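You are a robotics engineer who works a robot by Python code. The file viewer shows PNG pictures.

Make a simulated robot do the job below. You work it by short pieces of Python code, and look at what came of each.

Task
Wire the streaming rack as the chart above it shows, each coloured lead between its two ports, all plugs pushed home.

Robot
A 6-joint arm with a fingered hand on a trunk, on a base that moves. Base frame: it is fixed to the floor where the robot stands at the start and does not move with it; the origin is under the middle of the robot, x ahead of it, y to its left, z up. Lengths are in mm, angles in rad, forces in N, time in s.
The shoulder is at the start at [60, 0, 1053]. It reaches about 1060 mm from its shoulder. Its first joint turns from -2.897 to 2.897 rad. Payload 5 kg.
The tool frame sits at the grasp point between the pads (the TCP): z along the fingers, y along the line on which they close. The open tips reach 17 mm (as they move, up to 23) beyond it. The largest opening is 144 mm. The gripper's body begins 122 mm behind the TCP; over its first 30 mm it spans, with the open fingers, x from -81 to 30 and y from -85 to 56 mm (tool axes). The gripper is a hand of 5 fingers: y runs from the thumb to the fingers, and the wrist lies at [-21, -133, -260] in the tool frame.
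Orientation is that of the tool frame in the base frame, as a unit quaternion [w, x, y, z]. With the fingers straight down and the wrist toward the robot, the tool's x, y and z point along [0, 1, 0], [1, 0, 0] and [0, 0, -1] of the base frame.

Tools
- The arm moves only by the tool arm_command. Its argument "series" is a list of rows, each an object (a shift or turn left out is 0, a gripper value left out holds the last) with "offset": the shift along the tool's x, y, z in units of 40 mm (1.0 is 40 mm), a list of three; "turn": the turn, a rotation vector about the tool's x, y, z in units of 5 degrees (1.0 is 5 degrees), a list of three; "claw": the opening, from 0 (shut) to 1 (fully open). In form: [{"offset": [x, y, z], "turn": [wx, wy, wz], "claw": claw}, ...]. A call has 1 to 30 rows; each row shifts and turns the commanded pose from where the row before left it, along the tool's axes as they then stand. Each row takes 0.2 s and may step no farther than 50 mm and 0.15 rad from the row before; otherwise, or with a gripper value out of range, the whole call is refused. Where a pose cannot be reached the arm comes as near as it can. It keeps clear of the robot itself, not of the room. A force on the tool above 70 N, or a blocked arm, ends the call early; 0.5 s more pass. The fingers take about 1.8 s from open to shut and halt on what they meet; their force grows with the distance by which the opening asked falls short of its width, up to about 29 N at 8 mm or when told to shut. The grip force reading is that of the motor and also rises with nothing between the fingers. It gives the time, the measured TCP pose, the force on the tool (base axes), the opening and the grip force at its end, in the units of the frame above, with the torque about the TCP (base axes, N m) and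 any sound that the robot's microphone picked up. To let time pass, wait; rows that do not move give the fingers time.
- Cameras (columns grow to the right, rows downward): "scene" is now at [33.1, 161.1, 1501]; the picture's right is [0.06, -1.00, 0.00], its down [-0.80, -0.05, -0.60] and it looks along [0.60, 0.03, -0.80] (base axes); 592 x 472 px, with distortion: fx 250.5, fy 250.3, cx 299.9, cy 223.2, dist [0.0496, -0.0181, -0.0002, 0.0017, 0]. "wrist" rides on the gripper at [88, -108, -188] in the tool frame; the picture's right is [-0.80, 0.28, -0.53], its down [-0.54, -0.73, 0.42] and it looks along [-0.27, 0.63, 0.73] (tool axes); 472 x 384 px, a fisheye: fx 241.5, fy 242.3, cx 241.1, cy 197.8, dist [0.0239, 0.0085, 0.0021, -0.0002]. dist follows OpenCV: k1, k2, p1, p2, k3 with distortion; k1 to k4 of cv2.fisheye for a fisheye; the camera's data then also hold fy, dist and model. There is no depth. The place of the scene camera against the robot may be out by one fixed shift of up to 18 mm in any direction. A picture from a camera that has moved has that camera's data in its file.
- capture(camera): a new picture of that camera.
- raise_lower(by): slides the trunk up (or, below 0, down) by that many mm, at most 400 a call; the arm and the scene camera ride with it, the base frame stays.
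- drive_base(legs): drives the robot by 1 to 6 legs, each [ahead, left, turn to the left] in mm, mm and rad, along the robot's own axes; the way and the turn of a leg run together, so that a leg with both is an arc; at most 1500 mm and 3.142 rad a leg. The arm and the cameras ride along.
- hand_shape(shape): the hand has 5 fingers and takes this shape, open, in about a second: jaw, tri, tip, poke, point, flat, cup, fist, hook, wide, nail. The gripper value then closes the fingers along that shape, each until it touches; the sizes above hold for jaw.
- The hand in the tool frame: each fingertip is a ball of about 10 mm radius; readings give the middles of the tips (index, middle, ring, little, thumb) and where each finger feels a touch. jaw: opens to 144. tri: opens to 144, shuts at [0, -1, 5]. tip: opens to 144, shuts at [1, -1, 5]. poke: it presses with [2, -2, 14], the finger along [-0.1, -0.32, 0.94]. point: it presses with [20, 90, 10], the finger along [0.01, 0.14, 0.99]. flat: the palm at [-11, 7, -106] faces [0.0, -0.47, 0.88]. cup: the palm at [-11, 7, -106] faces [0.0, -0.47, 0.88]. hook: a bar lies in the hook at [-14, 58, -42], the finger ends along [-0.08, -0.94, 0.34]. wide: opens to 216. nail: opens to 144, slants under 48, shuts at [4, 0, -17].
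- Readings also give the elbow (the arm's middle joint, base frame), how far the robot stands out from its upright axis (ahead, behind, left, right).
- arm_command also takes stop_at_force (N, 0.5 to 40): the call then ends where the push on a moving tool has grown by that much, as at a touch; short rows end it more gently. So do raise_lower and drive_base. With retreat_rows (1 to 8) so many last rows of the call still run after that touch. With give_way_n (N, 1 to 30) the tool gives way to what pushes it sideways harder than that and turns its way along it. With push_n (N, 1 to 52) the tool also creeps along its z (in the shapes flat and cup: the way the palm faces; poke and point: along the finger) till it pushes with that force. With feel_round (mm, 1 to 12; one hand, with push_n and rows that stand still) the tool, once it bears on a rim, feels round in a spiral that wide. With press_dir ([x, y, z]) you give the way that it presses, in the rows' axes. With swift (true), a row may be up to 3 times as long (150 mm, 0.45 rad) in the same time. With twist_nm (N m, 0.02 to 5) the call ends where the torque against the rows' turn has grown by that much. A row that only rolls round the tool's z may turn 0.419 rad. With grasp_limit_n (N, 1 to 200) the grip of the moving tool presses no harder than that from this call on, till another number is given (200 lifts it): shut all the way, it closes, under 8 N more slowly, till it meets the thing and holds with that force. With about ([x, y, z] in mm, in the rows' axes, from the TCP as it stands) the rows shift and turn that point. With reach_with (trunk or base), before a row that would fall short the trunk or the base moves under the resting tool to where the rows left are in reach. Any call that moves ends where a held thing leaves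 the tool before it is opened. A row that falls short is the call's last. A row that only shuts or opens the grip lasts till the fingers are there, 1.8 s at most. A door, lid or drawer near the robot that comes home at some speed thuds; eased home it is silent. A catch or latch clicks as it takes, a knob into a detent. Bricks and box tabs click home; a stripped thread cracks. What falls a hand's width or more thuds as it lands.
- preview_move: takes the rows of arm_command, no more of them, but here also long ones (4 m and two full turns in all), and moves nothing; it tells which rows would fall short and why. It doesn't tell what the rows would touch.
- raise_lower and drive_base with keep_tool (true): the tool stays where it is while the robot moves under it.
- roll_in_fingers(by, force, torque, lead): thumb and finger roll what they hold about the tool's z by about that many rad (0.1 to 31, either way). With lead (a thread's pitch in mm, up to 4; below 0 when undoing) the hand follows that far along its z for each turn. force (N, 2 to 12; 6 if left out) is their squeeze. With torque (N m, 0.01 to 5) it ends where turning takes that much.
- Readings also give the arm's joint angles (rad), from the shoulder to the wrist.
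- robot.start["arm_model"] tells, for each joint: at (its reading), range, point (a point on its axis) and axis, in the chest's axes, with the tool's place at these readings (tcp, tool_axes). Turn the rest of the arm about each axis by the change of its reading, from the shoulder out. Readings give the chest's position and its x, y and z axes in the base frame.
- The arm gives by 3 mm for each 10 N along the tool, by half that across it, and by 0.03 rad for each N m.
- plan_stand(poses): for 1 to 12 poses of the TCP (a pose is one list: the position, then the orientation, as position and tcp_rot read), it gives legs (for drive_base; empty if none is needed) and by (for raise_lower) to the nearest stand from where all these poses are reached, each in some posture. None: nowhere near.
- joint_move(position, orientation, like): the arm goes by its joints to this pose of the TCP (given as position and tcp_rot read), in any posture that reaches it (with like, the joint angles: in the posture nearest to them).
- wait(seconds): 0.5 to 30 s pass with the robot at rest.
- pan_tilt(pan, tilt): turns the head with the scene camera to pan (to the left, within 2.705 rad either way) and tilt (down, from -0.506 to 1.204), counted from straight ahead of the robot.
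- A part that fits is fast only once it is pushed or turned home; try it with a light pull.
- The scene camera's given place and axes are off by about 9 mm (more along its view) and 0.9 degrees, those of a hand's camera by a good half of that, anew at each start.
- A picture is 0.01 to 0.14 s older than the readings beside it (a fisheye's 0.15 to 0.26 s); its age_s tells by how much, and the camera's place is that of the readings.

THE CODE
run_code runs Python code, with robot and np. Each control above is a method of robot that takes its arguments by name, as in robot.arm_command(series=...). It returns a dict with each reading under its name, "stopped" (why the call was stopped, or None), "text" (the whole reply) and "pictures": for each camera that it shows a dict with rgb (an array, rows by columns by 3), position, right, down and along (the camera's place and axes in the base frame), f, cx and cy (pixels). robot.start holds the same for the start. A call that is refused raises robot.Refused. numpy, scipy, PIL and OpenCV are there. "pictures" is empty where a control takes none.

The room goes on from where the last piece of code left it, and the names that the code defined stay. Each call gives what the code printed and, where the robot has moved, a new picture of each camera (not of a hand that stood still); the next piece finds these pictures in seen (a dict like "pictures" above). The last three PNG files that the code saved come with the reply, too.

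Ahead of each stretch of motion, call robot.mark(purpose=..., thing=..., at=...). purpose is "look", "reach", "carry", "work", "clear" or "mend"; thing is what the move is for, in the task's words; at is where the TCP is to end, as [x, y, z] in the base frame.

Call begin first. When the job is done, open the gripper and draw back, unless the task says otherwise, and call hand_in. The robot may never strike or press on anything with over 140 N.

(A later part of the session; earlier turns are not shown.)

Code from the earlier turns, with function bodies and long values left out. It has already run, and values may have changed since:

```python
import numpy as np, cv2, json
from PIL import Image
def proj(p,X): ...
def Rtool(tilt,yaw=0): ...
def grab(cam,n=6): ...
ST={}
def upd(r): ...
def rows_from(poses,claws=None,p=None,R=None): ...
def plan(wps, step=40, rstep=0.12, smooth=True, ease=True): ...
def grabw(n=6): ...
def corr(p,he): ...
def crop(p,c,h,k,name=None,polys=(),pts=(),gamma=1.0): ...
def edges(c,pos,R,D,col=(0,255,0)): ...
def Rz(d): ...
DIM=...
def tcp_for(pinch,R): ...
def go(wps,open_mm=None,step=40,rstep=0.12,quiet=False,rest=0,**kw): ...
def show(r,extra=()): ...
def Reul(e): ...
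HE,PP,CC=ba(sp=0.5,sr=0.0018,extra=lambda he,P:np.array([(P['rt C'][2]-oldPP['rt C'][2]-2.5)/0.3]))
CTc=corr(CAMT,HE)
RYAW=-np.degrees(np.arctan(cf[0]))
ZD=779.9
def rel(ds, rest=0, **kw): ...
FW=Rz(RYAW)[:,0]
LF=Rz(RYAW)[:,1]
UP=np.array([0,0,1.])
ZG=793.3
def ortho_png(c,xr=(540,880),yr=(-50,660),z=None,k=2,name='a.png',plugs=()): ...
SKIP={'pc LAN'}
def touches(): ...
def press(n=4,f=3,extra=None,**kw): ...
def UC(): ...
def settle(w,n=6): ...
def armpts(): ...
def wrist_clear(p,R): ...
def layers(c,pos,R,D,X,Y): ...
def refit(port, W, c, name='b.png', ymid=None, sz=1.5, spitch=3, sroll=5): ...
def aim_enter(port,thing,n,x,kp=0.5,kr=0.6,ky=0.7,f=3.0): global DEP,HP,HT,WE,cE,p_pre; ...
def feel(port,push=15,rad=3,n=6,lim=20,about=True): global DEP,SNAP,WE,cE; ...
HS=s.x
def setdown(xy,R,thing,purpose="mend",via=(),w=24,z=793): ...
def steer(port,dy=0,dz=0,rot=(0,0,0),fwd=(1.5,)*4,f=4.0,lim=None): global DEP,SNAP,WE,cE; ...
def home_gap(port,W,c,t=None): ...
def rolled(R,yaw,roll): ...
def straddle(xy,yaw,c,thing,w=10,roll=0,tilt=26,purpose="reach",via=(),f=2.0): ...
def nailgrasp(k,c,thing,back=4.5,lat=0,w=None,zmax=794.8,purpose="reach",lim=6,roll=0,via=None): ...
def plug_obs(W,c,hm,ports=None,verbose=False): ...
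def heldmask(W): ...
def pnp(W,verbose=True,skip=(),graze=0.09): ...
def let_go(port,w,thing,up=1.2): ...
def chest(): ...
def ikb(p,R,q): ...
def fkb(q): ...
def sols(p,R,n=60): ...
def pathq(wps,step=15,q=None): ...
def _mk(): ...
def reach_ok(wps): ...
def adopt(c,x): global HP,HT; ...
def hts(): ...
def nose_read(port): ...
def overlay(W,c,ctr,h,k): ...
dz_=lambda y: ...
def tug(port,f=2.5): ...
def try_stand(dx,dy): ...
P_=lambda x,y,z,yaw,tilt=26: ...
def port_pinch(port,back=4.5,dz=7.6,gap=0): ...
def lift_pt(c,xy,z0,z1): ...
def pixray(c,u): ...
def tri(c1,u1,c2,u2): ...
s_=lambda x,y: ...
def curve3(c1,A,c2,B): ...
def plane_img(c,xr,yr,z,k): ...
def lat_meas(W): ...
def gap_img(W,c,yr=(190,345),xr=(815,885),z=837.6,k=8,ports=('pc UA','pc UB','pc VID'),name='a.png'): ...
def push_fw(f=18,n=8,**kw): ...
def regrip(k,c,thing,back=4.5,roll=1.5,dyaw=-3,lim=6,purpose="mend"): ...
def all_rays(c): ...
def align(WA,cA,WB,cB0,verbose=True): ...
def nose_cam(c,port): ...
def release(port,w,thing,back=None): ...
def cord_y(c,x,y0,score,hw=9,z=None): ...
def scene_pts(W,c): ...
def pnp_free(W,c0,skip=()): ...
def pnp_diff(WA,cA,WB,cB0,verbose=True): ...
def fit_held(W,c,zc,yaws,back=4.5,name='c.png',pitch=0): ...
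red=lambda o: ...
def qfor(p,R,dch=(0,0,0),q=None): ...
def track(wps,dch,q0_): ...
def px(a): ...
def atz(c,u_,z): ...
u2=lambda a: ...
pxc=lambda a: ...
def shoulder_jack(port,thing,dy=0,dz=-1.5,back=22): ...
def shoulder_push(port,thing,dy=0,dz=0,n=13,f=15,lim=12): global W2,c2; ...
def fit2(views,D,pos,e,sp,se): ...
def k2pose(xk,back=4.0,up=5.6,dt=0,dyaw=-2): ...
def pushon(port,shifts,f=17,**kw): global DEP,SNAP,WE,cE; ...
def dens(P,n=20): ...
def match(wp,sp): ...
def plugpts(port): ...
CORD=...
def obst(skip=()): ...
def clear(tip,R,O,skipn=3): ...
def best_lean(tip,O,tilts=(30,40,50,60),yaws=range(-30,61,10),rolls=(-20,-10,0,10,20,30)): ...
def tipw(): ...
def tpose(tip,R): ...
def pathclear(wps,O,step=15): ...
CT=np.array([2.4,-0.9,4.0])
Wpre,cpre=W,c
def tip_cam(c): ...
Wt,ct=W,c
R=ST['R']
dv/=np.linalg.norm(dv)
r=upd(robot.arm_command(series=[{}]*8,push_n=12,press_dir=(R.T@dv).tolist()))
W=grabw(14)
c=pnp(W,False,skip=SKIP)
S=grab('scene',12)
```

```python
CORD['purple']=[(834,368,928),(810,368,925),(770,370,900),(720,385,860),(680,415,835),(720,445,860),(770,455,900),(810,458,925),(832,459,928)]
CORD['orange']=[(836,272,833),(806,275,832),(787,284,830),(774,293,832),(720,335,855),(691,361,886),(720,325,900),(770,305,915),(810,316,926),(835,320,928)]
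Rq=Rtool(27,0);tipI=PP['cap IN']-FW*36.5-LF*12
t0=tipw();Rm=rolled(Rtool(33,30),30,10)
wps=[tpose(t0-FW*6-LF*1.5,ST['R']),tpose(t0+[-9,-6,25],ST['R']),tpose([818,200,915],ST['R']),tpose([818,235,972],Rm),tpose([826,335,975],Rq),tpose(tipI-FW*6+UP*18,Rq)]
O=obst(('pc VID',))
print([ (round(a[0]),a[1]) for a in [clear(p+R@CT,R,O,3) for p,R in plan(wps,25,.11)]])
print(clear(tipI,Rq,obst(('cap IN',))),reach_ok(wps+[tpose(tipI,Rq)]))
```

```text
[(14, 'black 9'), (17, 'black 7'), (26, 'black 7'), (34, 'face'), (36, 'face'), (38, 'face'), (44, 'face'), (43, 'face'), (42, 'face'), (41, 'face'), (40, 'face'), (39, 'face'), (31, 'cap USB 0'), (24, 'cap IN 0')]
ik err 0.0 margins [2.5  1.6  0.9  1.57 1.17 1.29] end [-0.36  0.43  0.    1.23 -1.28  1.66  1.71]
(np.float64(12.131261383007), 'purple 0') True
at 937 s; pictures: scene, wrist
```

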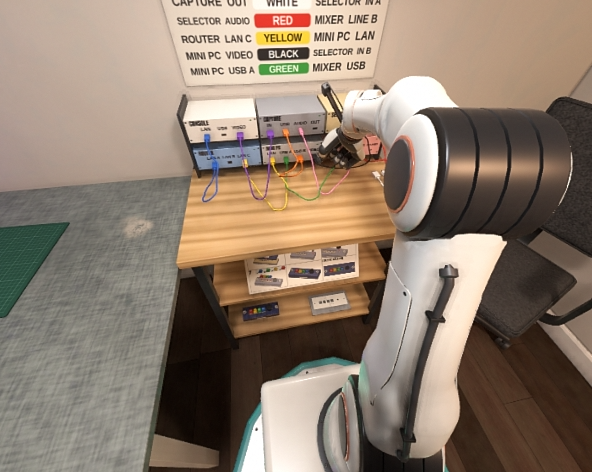

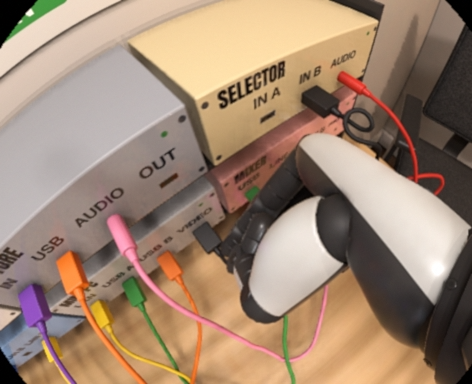

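```python
ST['p']=ST['p']+dv*2.5
robot.mark(purpose="clear",thing="black lead's plug in pc VID",at=wps[2][0].round().tolist())
poses=plan(wps,25,.11);rows=rows_from(poses)
robot.mark(purpose="reach",thing="purple lead's plug in cap IN",at=tpose(tipI,Rq)[0].round().tolist())
r=upd(robot.arm_command(series=rows));show(r)
W=grabw(12);c=pnp(W,'v',skip=SKIP)
print('tip',(tip_cam(c)-PP['cap IN']).round(1),(tipw()-PP['cap IN']).round(1))
ps=('cap IN','con VID','con LAN','cap USB','pc LAN','rt C','rt A','pc UA')
for p in ps:
    try: print(p,home_gap(p,W,c))
    except Exception as e: print(p,e)
Image.fromarray(np.vstack([np.hstack([crop(W,proj(c,PP[p]-FW*8),(20,20),11,gamma=.8) for p in pq]) for pq in (ps[:4],ps[4:])])).save('a.png')
```

```text
t 940.3 pinch [818.5 358.8 962.7] tilt 27.8 yaw -0.2 roll 0.1 F [0.3, -0.1, -0.9] open 0.0 gf 0.0 tips [3.3, 1.9, 4.1] [9.1, -4.3, -57.7] stop None
   pc LAN [0.2  3.13] rms 5.5
   rt C [-6.17 -0.92] rms 12.4
   pc VID [-0.1   3.84] rms 6.0
   pc UA [ 4.48 -5.26] rms 5.1
   cap IN [2.11 3.09] rms 11.0
   con VID [0.4  4.49] rms 9.2
   pc UB [-7.23 -3.63] rms 7.8
   cap USB [1.02 2.9 ] rms 12.4
   cap AUD [3.03 0.11] rms 9.2
   sel B [ 1.91 -1.57] rms 8.8
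[('led cap', [2.9, -1.9], np.float64(0.19)), ('s cap BL', [-0.3, 1.0], np.float64(0.23)), ('s con BR', [3.2, -0.4], np.float64(0.24)), ('s rt R0', [1.4, -2.4], np.float64(0.21)), ('s pc R0', [-0.1, -3.3], np.float64(0.15)), ('s mx L0', [3.2, -1.0], np.float64(0.15)), ('s sel R0', [2.8, -0.0], np.float64(0.12)), ('pc LAN', [0.2, 3.1], None), ('pc VID', [-0.1, 3.8], None), ('cap IN', [2.1, 3.1], None), ('cap USB', [1.0, 2.9], None), ('cap AUD', [3.0, 0.1], None), ('sel B', [1.9, -1.6], None)]
pnp: too few
tip [-41.6  -8.6  16.5] [-41.9  -9.1  15.9]
cap IN (0.8, 5.5)
con VID (-0.1, 7.8)
con LAN zero-size array to reduction operation maximum which has no identity
cap USB (1.1, 6.9)
pc LAN (0.8, 5.5)
rt C (-7.0, 12.2)
rt A zero-size array to reduction operation maximum which has no identity
pc UA (10.0, 6.1)
at 940 s; pictures: scene, wrist, a.png
```

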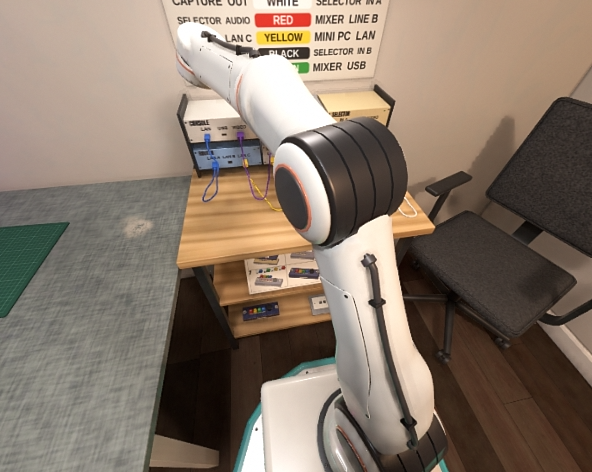

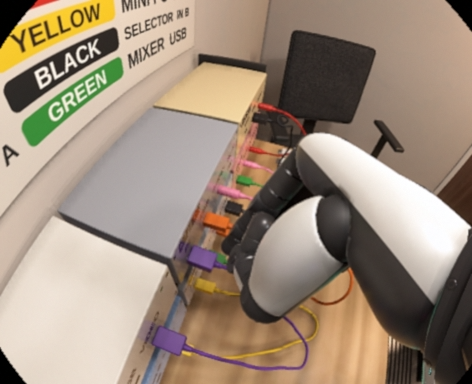

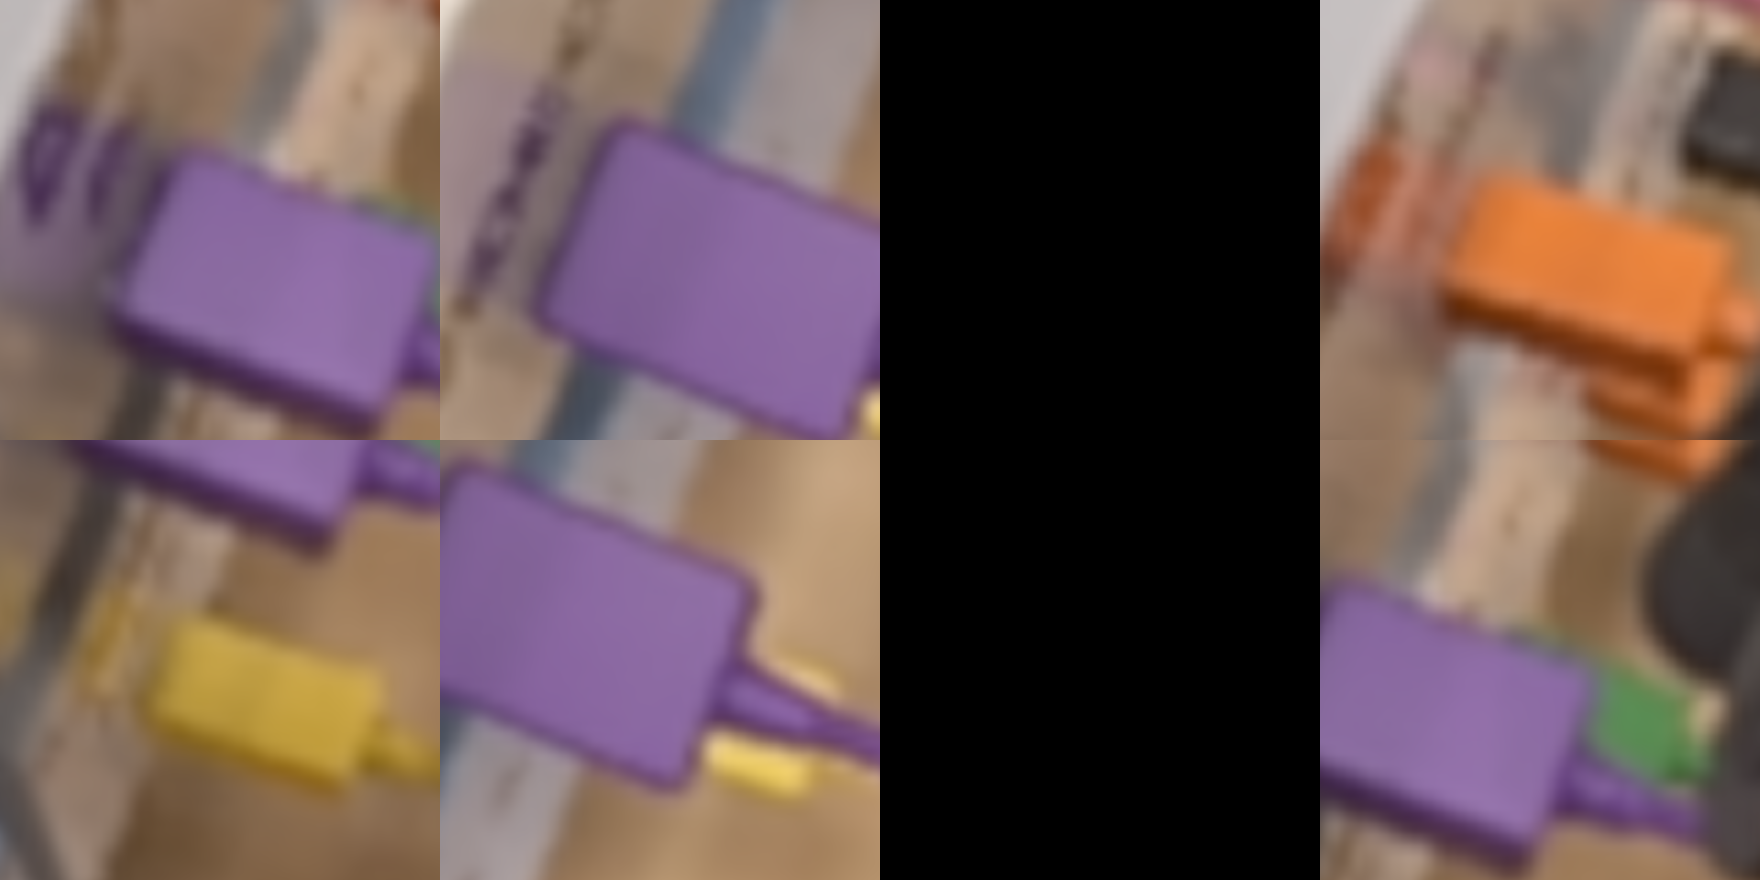

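```python
def pnp2(W,du,dv_,v=True):
    return pnp(corr(W,np.array([0,0,0,dv_/242,-du/242,0])),v,skip=SKIP|{k for k in PP if k.startswith(('s ','le'))})
c0_=corr(W,HE);c1_=corr(corr(W,np.array([0,0,0,3.3/242,-.8/242,0])),HE);print(proj(c1_,PP['cap IN'])-proj(c0_,PP['cap IN']))
c=pnp2(W,.8,3.3,'v')
print('tip',(tip_cam(c)-PP['cap IN']).round(1),(tipw()-PP['cap IN']).round(1))
for p in ('cap IN','con VID','cap USB','pc LAN','cap AUD','pc VID'): print(p,home_gap(p,W,c))
Dh_={**DIM['hdmi'],'l':.01}
Image.fromarray(crop(W,(215,250),(40,36),12,gamma=.7,pts=[proj(CTc,CT)],polys=edges(c,PP['cap IN']-FW*13.75,Rz(RYAW),Dh_))).save('a.png')
```

```text
[0.69979909 3.20590556]
   pc LAN [-0.48 -0.1 ] rms 5.5
   rt C [ 0.   -2.98] rms 15.7
   pc VID [-0.88  0.58] rms 6.2
   cap IN [ 1.44 -0.12] rms 11.0
   con VID [0.04 1.04] rms 9.2
   cap USB [-0.95  1.66] rms 7.4
   cap AUD [-1.2   0.42] rms 7.0
   sel B [-0.4   0.12] rms 7.2
[('sel A', [3.0, 1.6], np.float64(0.15)), ('cap OUT', [-0.7, 0.8], np.float64(0.18)), ('pc LAN', [-0.5, -0.1], None), ('pc VID', [-0.9, 0.6], None), ('cap IN', [1.4, -0.1], None), ('con VID', [0.0, 1.0], None), ('cap USB', [-1.0, 1.7], None), ('cap AUD', [-1.2, 0.4], None), ('sel B', [-0.4, 0.1], None)]
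pnp n 7 shift px [-0.48  0.58] d [ 0.2 -1.   0.1] [-0.4  2.1  1.4] rms 0.39
tip [-40.9 -11.6  18.1] [-41.9  -9.1  15.9]
cap IN (0.3, 5.6)
con VID (-0.8, 7.6)
cap USB (0.1, 7.3)
pc LAN (-0.4, 5.4)
cap AUD (-0.5, 6.7)
pc VID (-0.1, 5.9)
at 940 s; pictures: a.png
```

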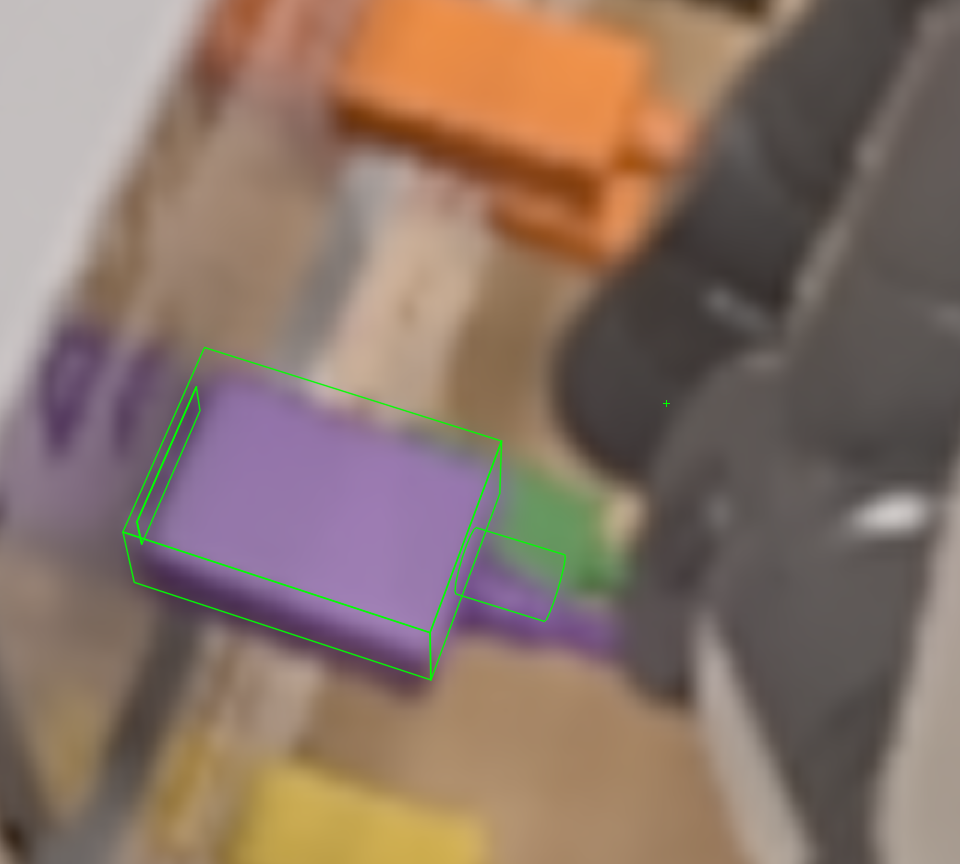

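```python
Wpre,cpre=W,c
d=np.array([-1.0,1.6,-17.3])
robot.mark(purpose="work",thing="purple lead's plug in cap IN",at=tpose(tipI,Rq)[0].round().tolist())
r=rel([np.r_[d[:2]*.6,d[2]*.25],np.r_[d[:2]*.4,d[2]*.3],[0,0,d[2]*.25],[0,0,d[2]*.2]]+[FW*2]*2+[FW*1.5]*5,stop_at_force=3.2)
Wt=grabw(8);ct=pnp2(Wt,.5,3.5);print('tip',(tip_cam(ct)-PP['cap IN']).round(1),(tipw()-PP['cap IN']).round(1))
t=ST['r'].get('touch');print(t)
Image.fromarray(crop(Wt,(215,250),(40,36),12,gamma=.7,pts=[proj(CTc,CT)])).save('a.png')
```

```text
t 942.5 pinch [823.  358.9 946.4] tilt 27.7 yaw -0.2 roll -0.1 F [-2.0, -1.0, 0.0] open 0.0 gf 0.0 tips [3.4, -0.6, 4.0] [9.1, -4.3, -57.7] stop stopped in row 9: the force on the tool changed by as much as was asked; the commanded pose now lies on the row's line, as far along as the tool got
    touch: [[9.9, -1.7, 7.2], -, -, -, -]
    stopped in row 9: the force on the tool changed by as much as was asked; the commanded pose now lies on the row's line, as far along as the tool got
pnp n 4 shift px [ 1.15 -2.53] d [-1.   0.6 -0.4] [-11.3  -0.9   1.2] rms 0.53
tip [-37.7  -9.8   0.4] [-37.4  -9.   -0.4]
[[9.9, -1.7, 7.2], None, None, None, None]
at 943 s; pictures: scene, wrist, a.png
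```

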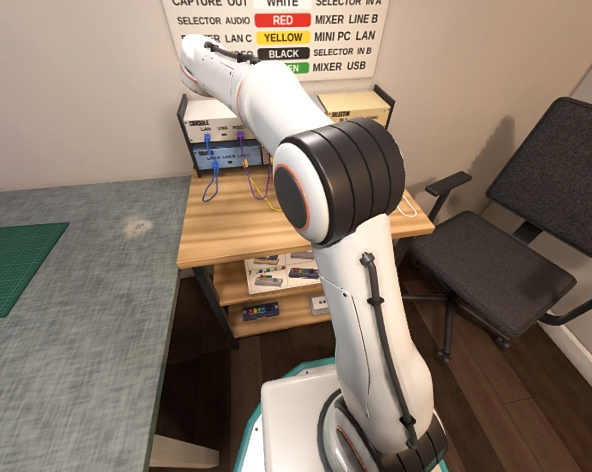

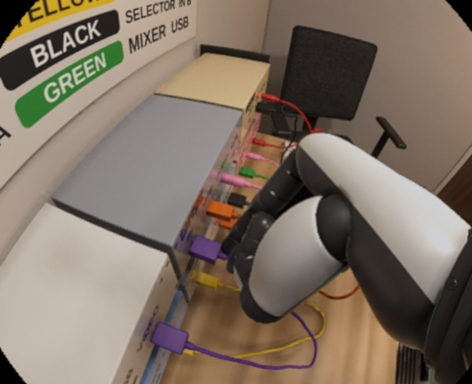

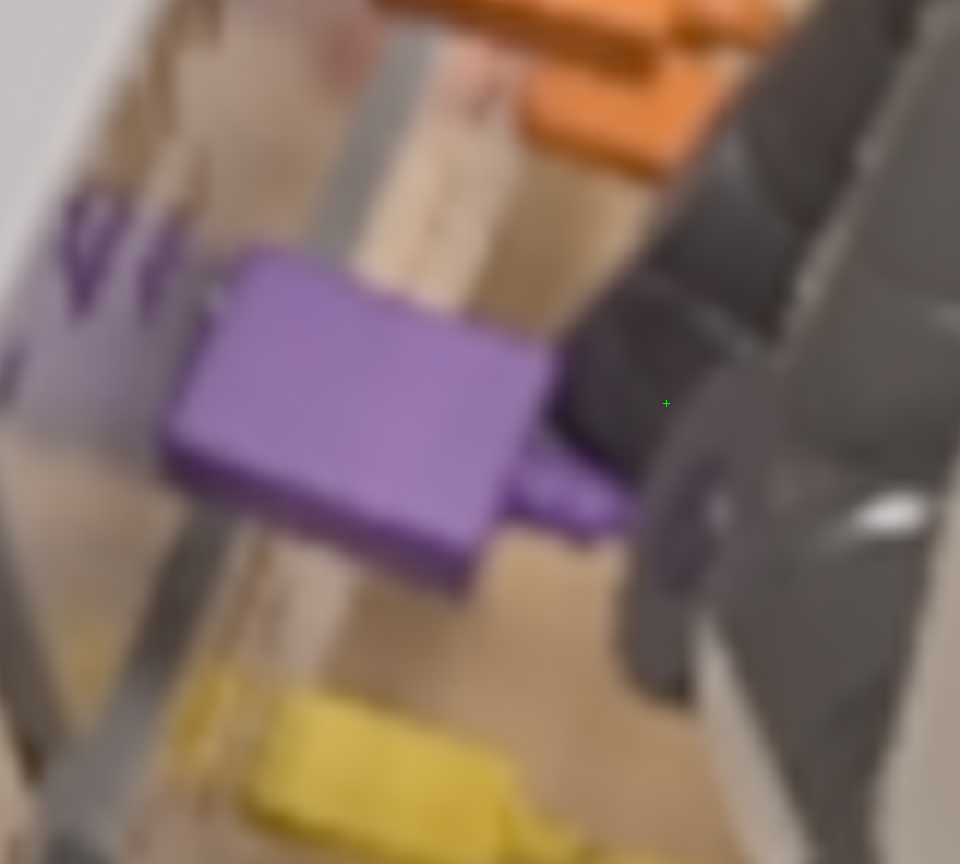

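```python
R=ST['R'];dv=FW+0.12*LF;dv/=np.linalg.norm(dv)
r=upd(robot.arm_command(series=[{}]*8,push_n=13,press_dir=(R.T@dv).tolist()));show(r,('torque',))
W=grabw(10);c=pnp2(W,1.6,1.0);ct=pnp2(Wt,1.6,1.0)
for p in ('cap IN','con VID','cap USB','pc LAN','cap AUD','pc VID'): print(p,home_gap(p,Wt,ct),home_gap(p,W,c))
Image.fromarray(np.hstack([crop(q,proj(cq,PP['cap IN']-FW*12),(28,28),12,gamma=.7) for q,cq in ((Wt,ct),(W,c))])).save('a.png')
```

```text
t 944.6 pinch [823.4 358.2 947. ] tilt 27.3 yaw -0.3 roll -0.1 F [-13.1, -4.3, 0.9] open 0.0 gf 0.0 tips [2.5, 0.8, 3.3] [9.1, -4.3, -57.7] stop None
    mean force: [-9.65, -3.07, 0.16]
    torque: [0.0, 0.03, -0.04]
    touch: [[8.3, -1.7, 7.8], -, -, -, -]
pnp n 8 shift px [-1.47 -0.26] d [ 0.2 -0.1 -0.2] [-1.5  5.3  3.8] rms 0.31
pnp n 7 shift px [ 0.06 -0.8 ] d [-0.4  0.2 -0.3] [-3.2  1.9  2.2] rms 0.44
cap IN (0.9, 5.0) (0.2, 5.1)
con VID (0.3, 6.4) (-0.6, 6.6)
cap USB (-0.0, 7.8) (-0.2, 7.3)
pc LAN (-0.0, 5.4) (-0.1, 5.2)
cap AUD (0.3, 7.0) (-0.6, 7.1)
pc VID (-0.3, 5.9) (-0.0, 5.8)
at 945 s; pictures: scene, wrist, a.png
```

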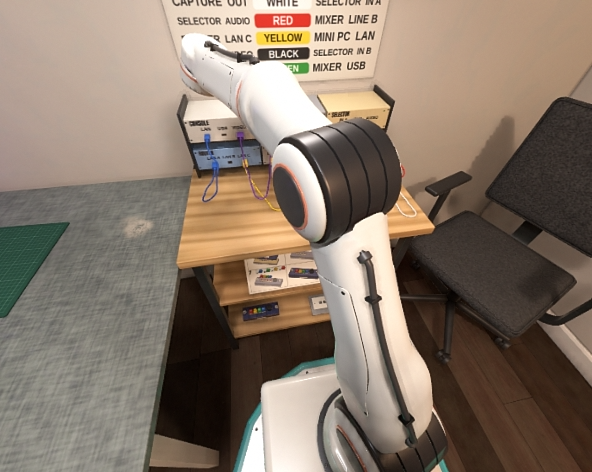

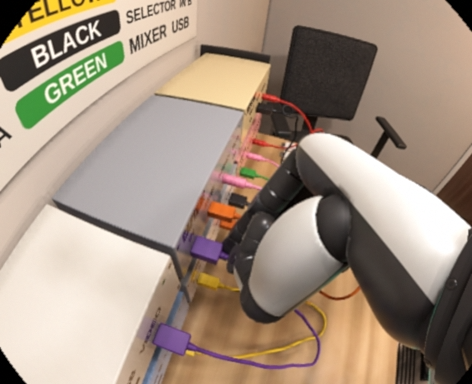

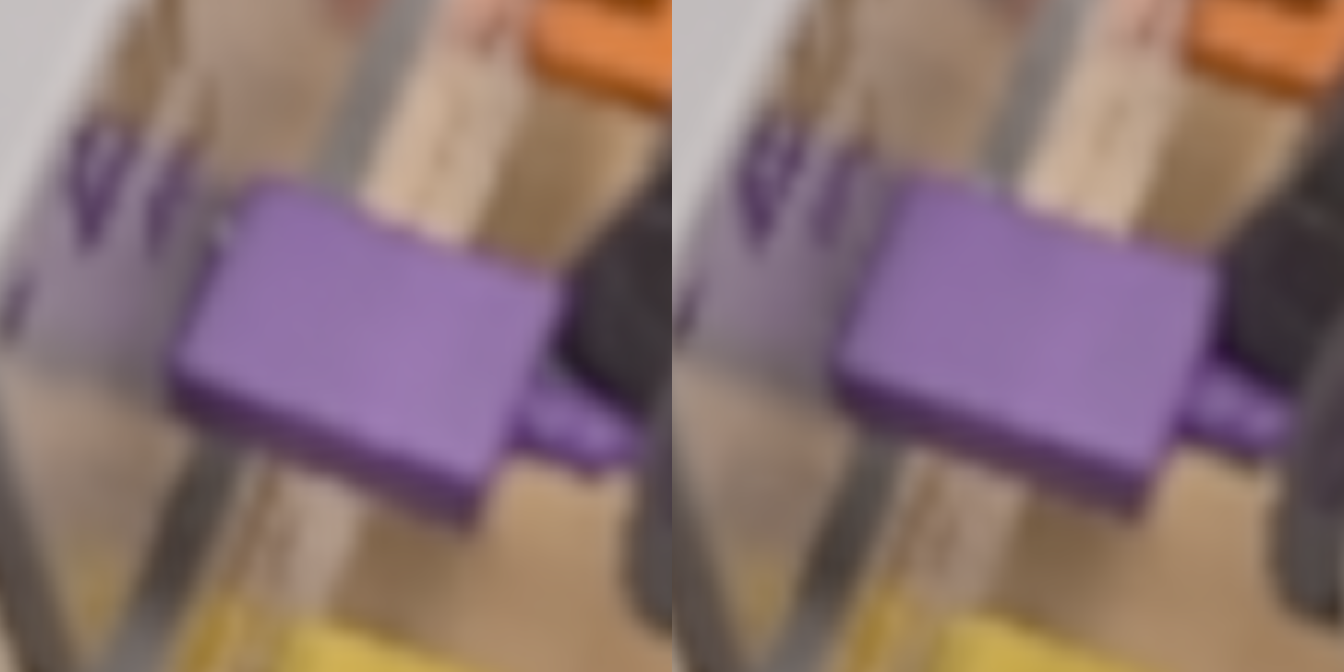

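```python
t0=tipw();ST['p']=ST['p']+dv*2.5
Rw=Rtool(26,0)
wps=[tpose(t0-FW*6-LF*2,ST['R']),tpose(t0+[-9,-5,22],ST['R']),tpose([805,330,975],Rq),tpose([690,130,965],Rw),(tcp_for(np.array([632,22,895.]),Rw),Rw)]
print([(round(a[0]),a[1]) for a in [clear(p+R@CT,R,obst(),0) for p,R in plan(wps,35,.11)]])
assert reach_ok(wps)
robot.mark(purpose="reach",thing="white lead's cord",at=tcp_for(np.array([645,16,ZG]),Rw).round().tolist())
go(wps,step=35)
r=upd(robot.hand_shape(shape='nail'));show(r)
```

```text
[(6, 'purple 0'), (28, 'orange 0'), (37, 'orange 0'), (44, 'orange 0'), (53, 'pink 0'), (67, 'pink 0'), (87, 'pink 0'), (99, 'face'), (99, 'face'), (99, 'face'), (99, 'face'), (99, 'face'), (99, 'face'), (96, 'desk'), (86, 'desk')]
ik err 0.0 margins [2.5  1.31 0.51 1.57 1.18 1.3 ] end [ 0.32 -0.15  0.    2.06 -0.97  0.88  1.6 ]
t 948.7 pinch [637.3  21.  894.3] tilt 26.5 yaw 0.5 roll -0.2 F [-1.1, 0.2, -0.4] open 0.0 gf 0.0 tips [3.9, 0.9, 5.7] [9.1, -4.3, -57.7] stop None
t 949.6 pinch [637.5  21.  894.4] tilt 26.4 yaw 0.5 roll -0.2 F [0.0, 0.3, -0.4] open 135.0 gf 0.0 tips [0.8, 76.8, 5.0] [-0.4, -79.0, 3.5] stop None
at 950 s; pictures: scene, wrist
```

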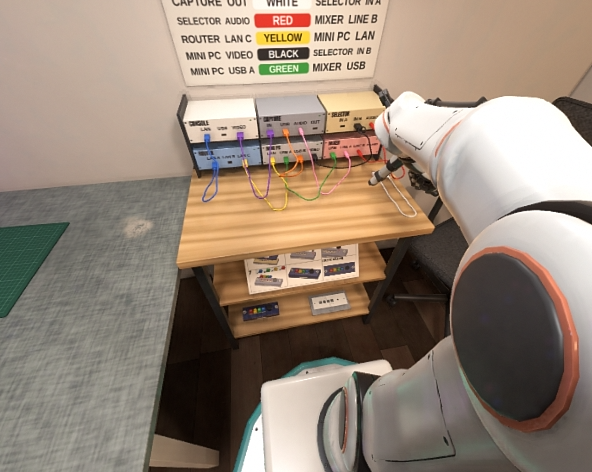

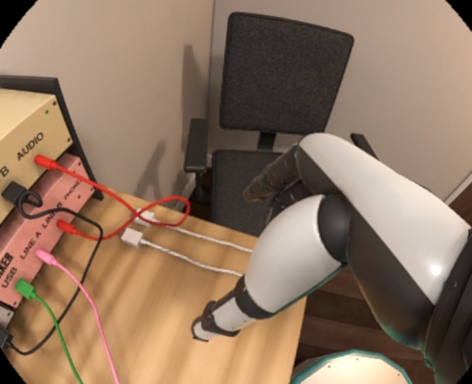

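```python
W=grabw(8);c=pnp(W,True,skip=SKIP);S=grab('scene',10);cS=corr(S,HS)
a=ortho_png(c,(520,880),(-70,260),ZD+2,2.6,None);b=ortho_png(cS,(520,880),(-70,260),ZD+2,2.6,None)
Image.fromarray(np.hstack([a,b])).save('a.png')
Image.fromarray(np.hstack([crop(W,(130,220),(80,60),6,gamma=.8),crop(S,(385,170),(48,60),6)])).save('b.png')
```

```text
pnp n 6 shift px [ 0.33 -0.  ] d [-0.1 -0.  -0.2] [-1.  -0.5  0.8] rms 0.32
at 965 s; pictures: a.png, b.png
```

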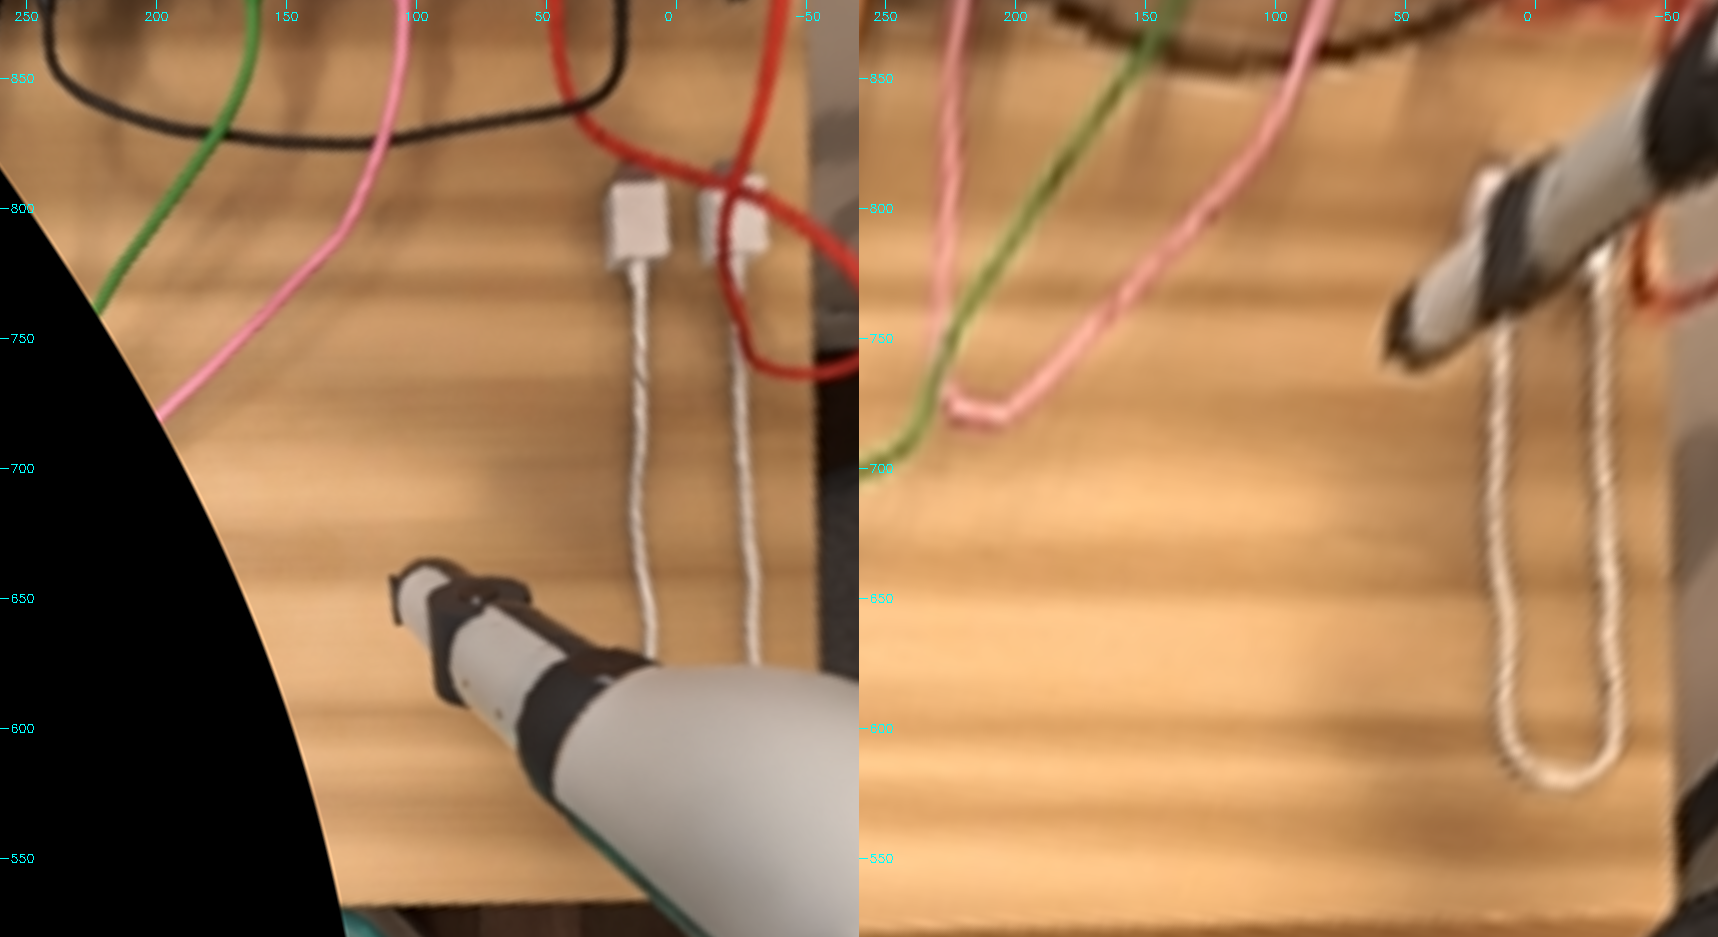

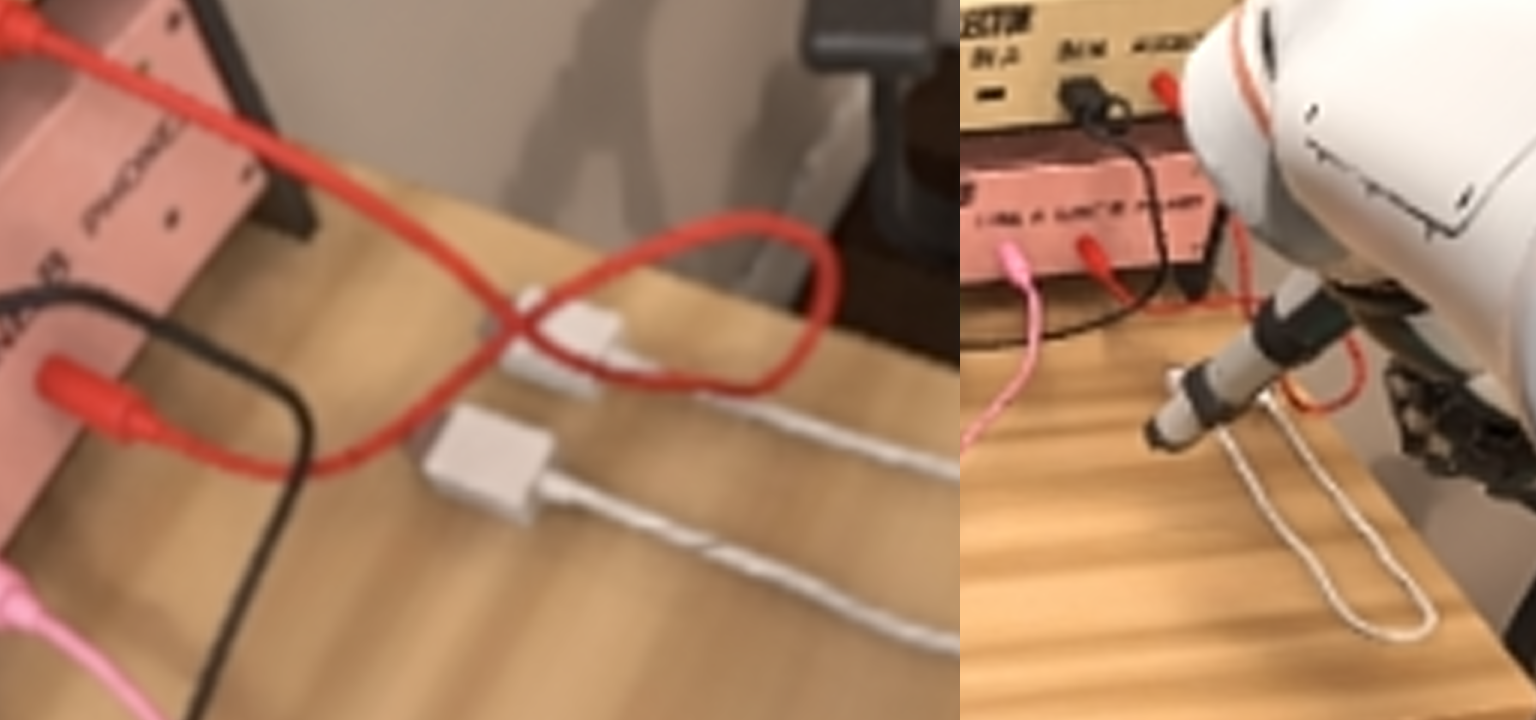

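```python
sp=dens((np.array([(1283,375),(1290,395),(1310,411),(1345,400),(1362,370),(1352,340)])-[960,0])/6+[337,110])
for u in np.array([(600,375),(700,385),(765,385),(820,320),(830,250),(760,215)])/6+[50,160]:
    o=[tri(c,u,cS,s) for s in sp];i=int(np.argmin([a[1] for a in o]));print(o[i],i)
white=lambda o:o[...,2].astype(float)
print([round(cord_y(c,x,15,white),1) for x in (680,690,700,710,740)])
```

```text
(array([766., -13., 807.]), np.float64(16.1)) 0
(array([737.,  -2., 828.]), np.float64(1.6)) 0
(array([729., -14., 813.]), np.float64(0.1)) 31
(array([724., -33., 816.]), np.float64(0.3)) 57
(array([723., -39., 837.]), np.float64(0.4)) 80
(array([753., -60., 810.]), np.float64(0.2)) 76
[15.2, 15.3, 14.7, 13.6, 13.8]
at 965 s; pictures: none, as the robot has not moved
```

```python
thing="white lead's cord"
Rw=Rtool(26,0)
r=straddle([692,15.2],0,c,thing,w=12,f=2.8,via=[(tcp_for(np.array([672,17,850.]),Rw),Rw)])
W=grabw(3);crop(W,UC(),(60,50),8,'a.png',gamma=.7);
```

```text
ik err 0.0 margins [2.55 1.37 0.52 1.7  2.02 1.03] end [ 0.29  0.11  0.    2.04 -1.16  0.71  1.97]
t 973.9 pinch [689.9  14.  792.3] tilt 26.2 yaw 0.0 roll -0.1 F [0.6, 0.5, 1.1] open 12.1 gf 0.0 tips [4.1, 17.2, -16.1] [2.5, -17.2, -17.9] stop stopped in row 15: the force on the tool changed by as much as was asked; the commanded pose now lies on the row's line, as far along as the tool got
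    touch: [-, -, -, -, [-2.1, -12.5, -6.7]]
    stopped in row 15: the force on the tool changed by as much as was asked; the commanded pose now lies on the row's line, as far along as the tool got
   thumb [690.   26.2 780.6]
at 974 s; pictures: scene, wrist, a.png
```

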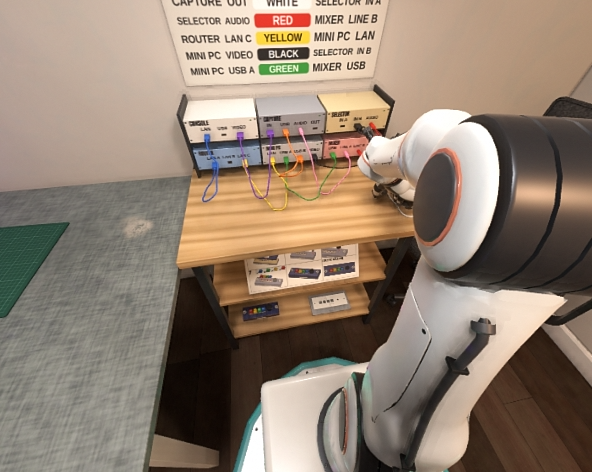

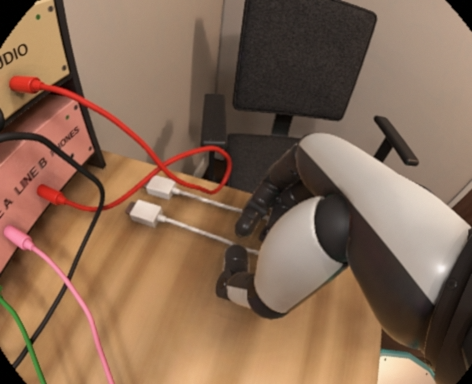

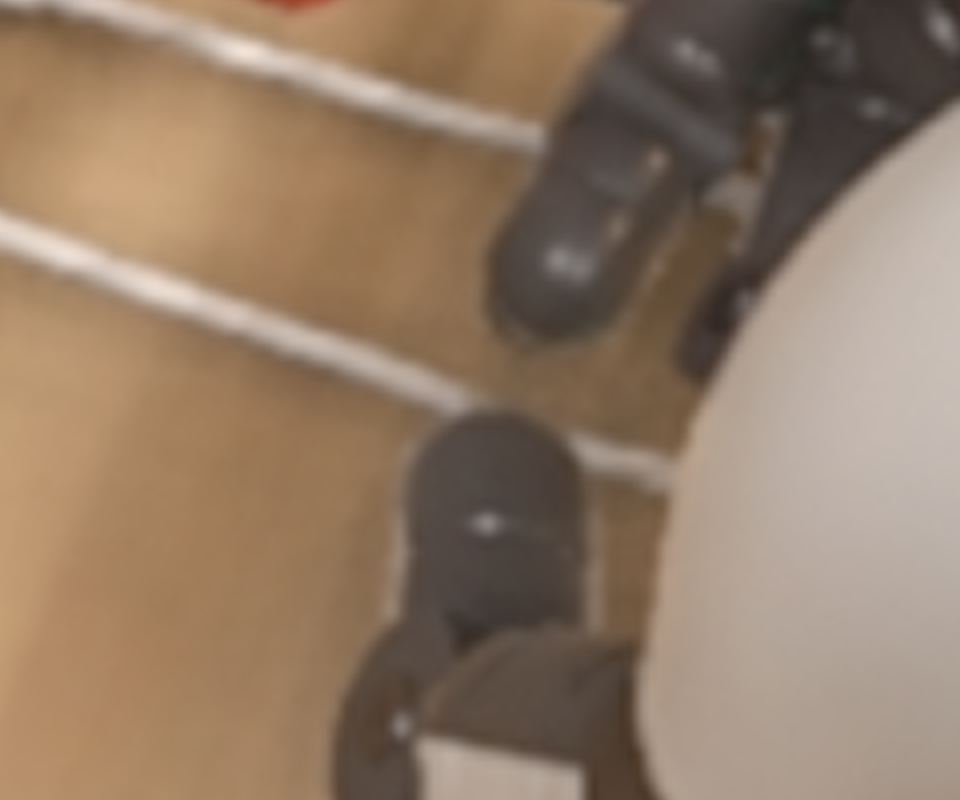

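```python
r=press(5,f=3.5,extra={'claw':0},grasp_limit_n=6);touches()
W=grabw(3);crop(W,UC(),(60,50),8,'a.png',gamma=.7);
Rw=Rtool(26,0);R2=Rtool(26,-8)
wps=[(tcp_for(np.array(p,float),R),R) for p,R in (([686,15,798],Rw),([635,22,800],Rw),([585,50,800],Rw),([570,100,800],R2),([570,160,800],R2))]
print(reach_ok(wps))
```

```text
t 975.8 pinch [691.5  13.2 791.1] tilt 26.2 yaw 0.0 roll -0.1 F [-1.0, 0.5, 2.7] open 0.2 gf 6.3 tips [6.1, 7.9, -15.8] [4.4, -9.5, -17.8] stop None
    mean force: [-0.47, 0.53, 2.89]
    torque: [-0.01, 0.03, 0.02]
    touch: [-, -, -, -, [-3.0, -13.3, -7.9]]
   thumb [690.3  26.2 780.1]
ik err 0.0 margins [2.56 1.24 0.19 1.62 1.71 0.81] end [-0.1  -0.22  0.    2.37 -1.25  1.16  2.19]
True
at 976 s; pictures: scene, wrist, a.png
```

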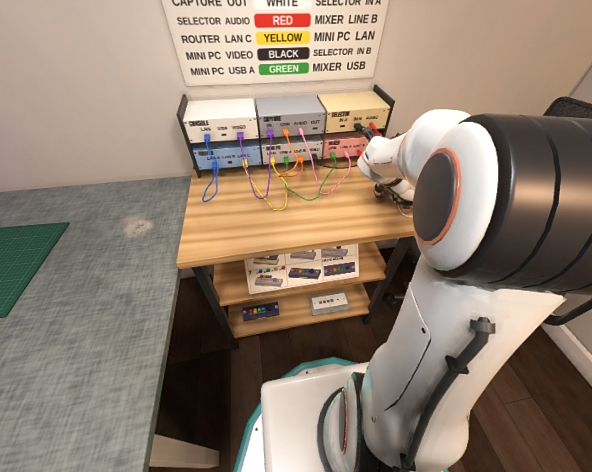

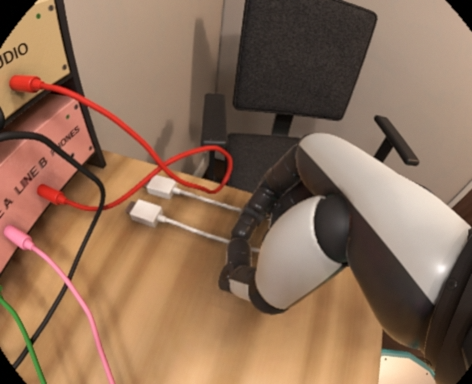

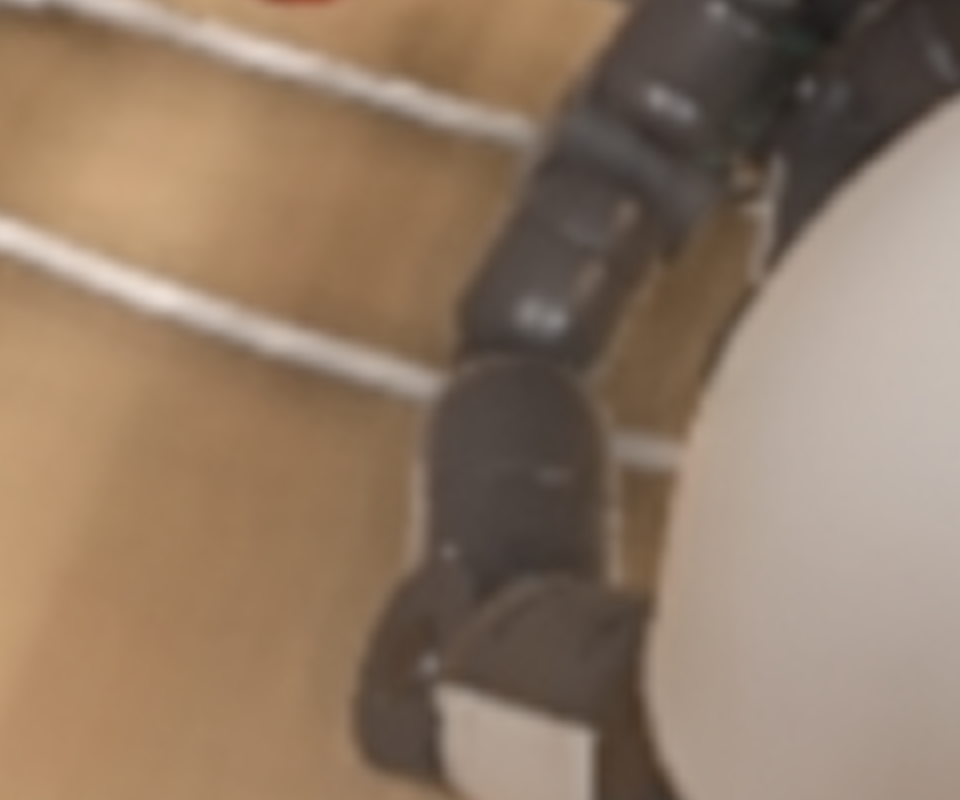

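```python
robot.mark(purpose="carry",thing="white lead, out from under the red loop",at=wps[-1][0].round().tolist())
go(wps[:3],step=20)
def look_whites(xr=(480,860),yr=(-70,300),k=2.3):
    global W,c,S,cS
    W=grabw(5);c=pnp(W,True,skip=SKIP);S=grab('scene',6);cS=corr(S,HS)
    Image.fromarray(np.hstack([ortho_png(c,xr,yr,ZD+4,k,None),ortho_png(cS,xr,yr,ZD+4,k,None)])).save('a.png')
look_whites()
```

```text
t 977.7 pinch [582.   49.5 799.8] tilt 25.7 yaw 0.0 roll 0.4 F [0.0, -0.6, -0.5] open 0.2 gf 2.5 tips [5.2, 7.7, -15.4] [3.2, -9.5, -17.3] stop None
pnp: too few
at 978 s; pictures: scene, wrist, a.png
```

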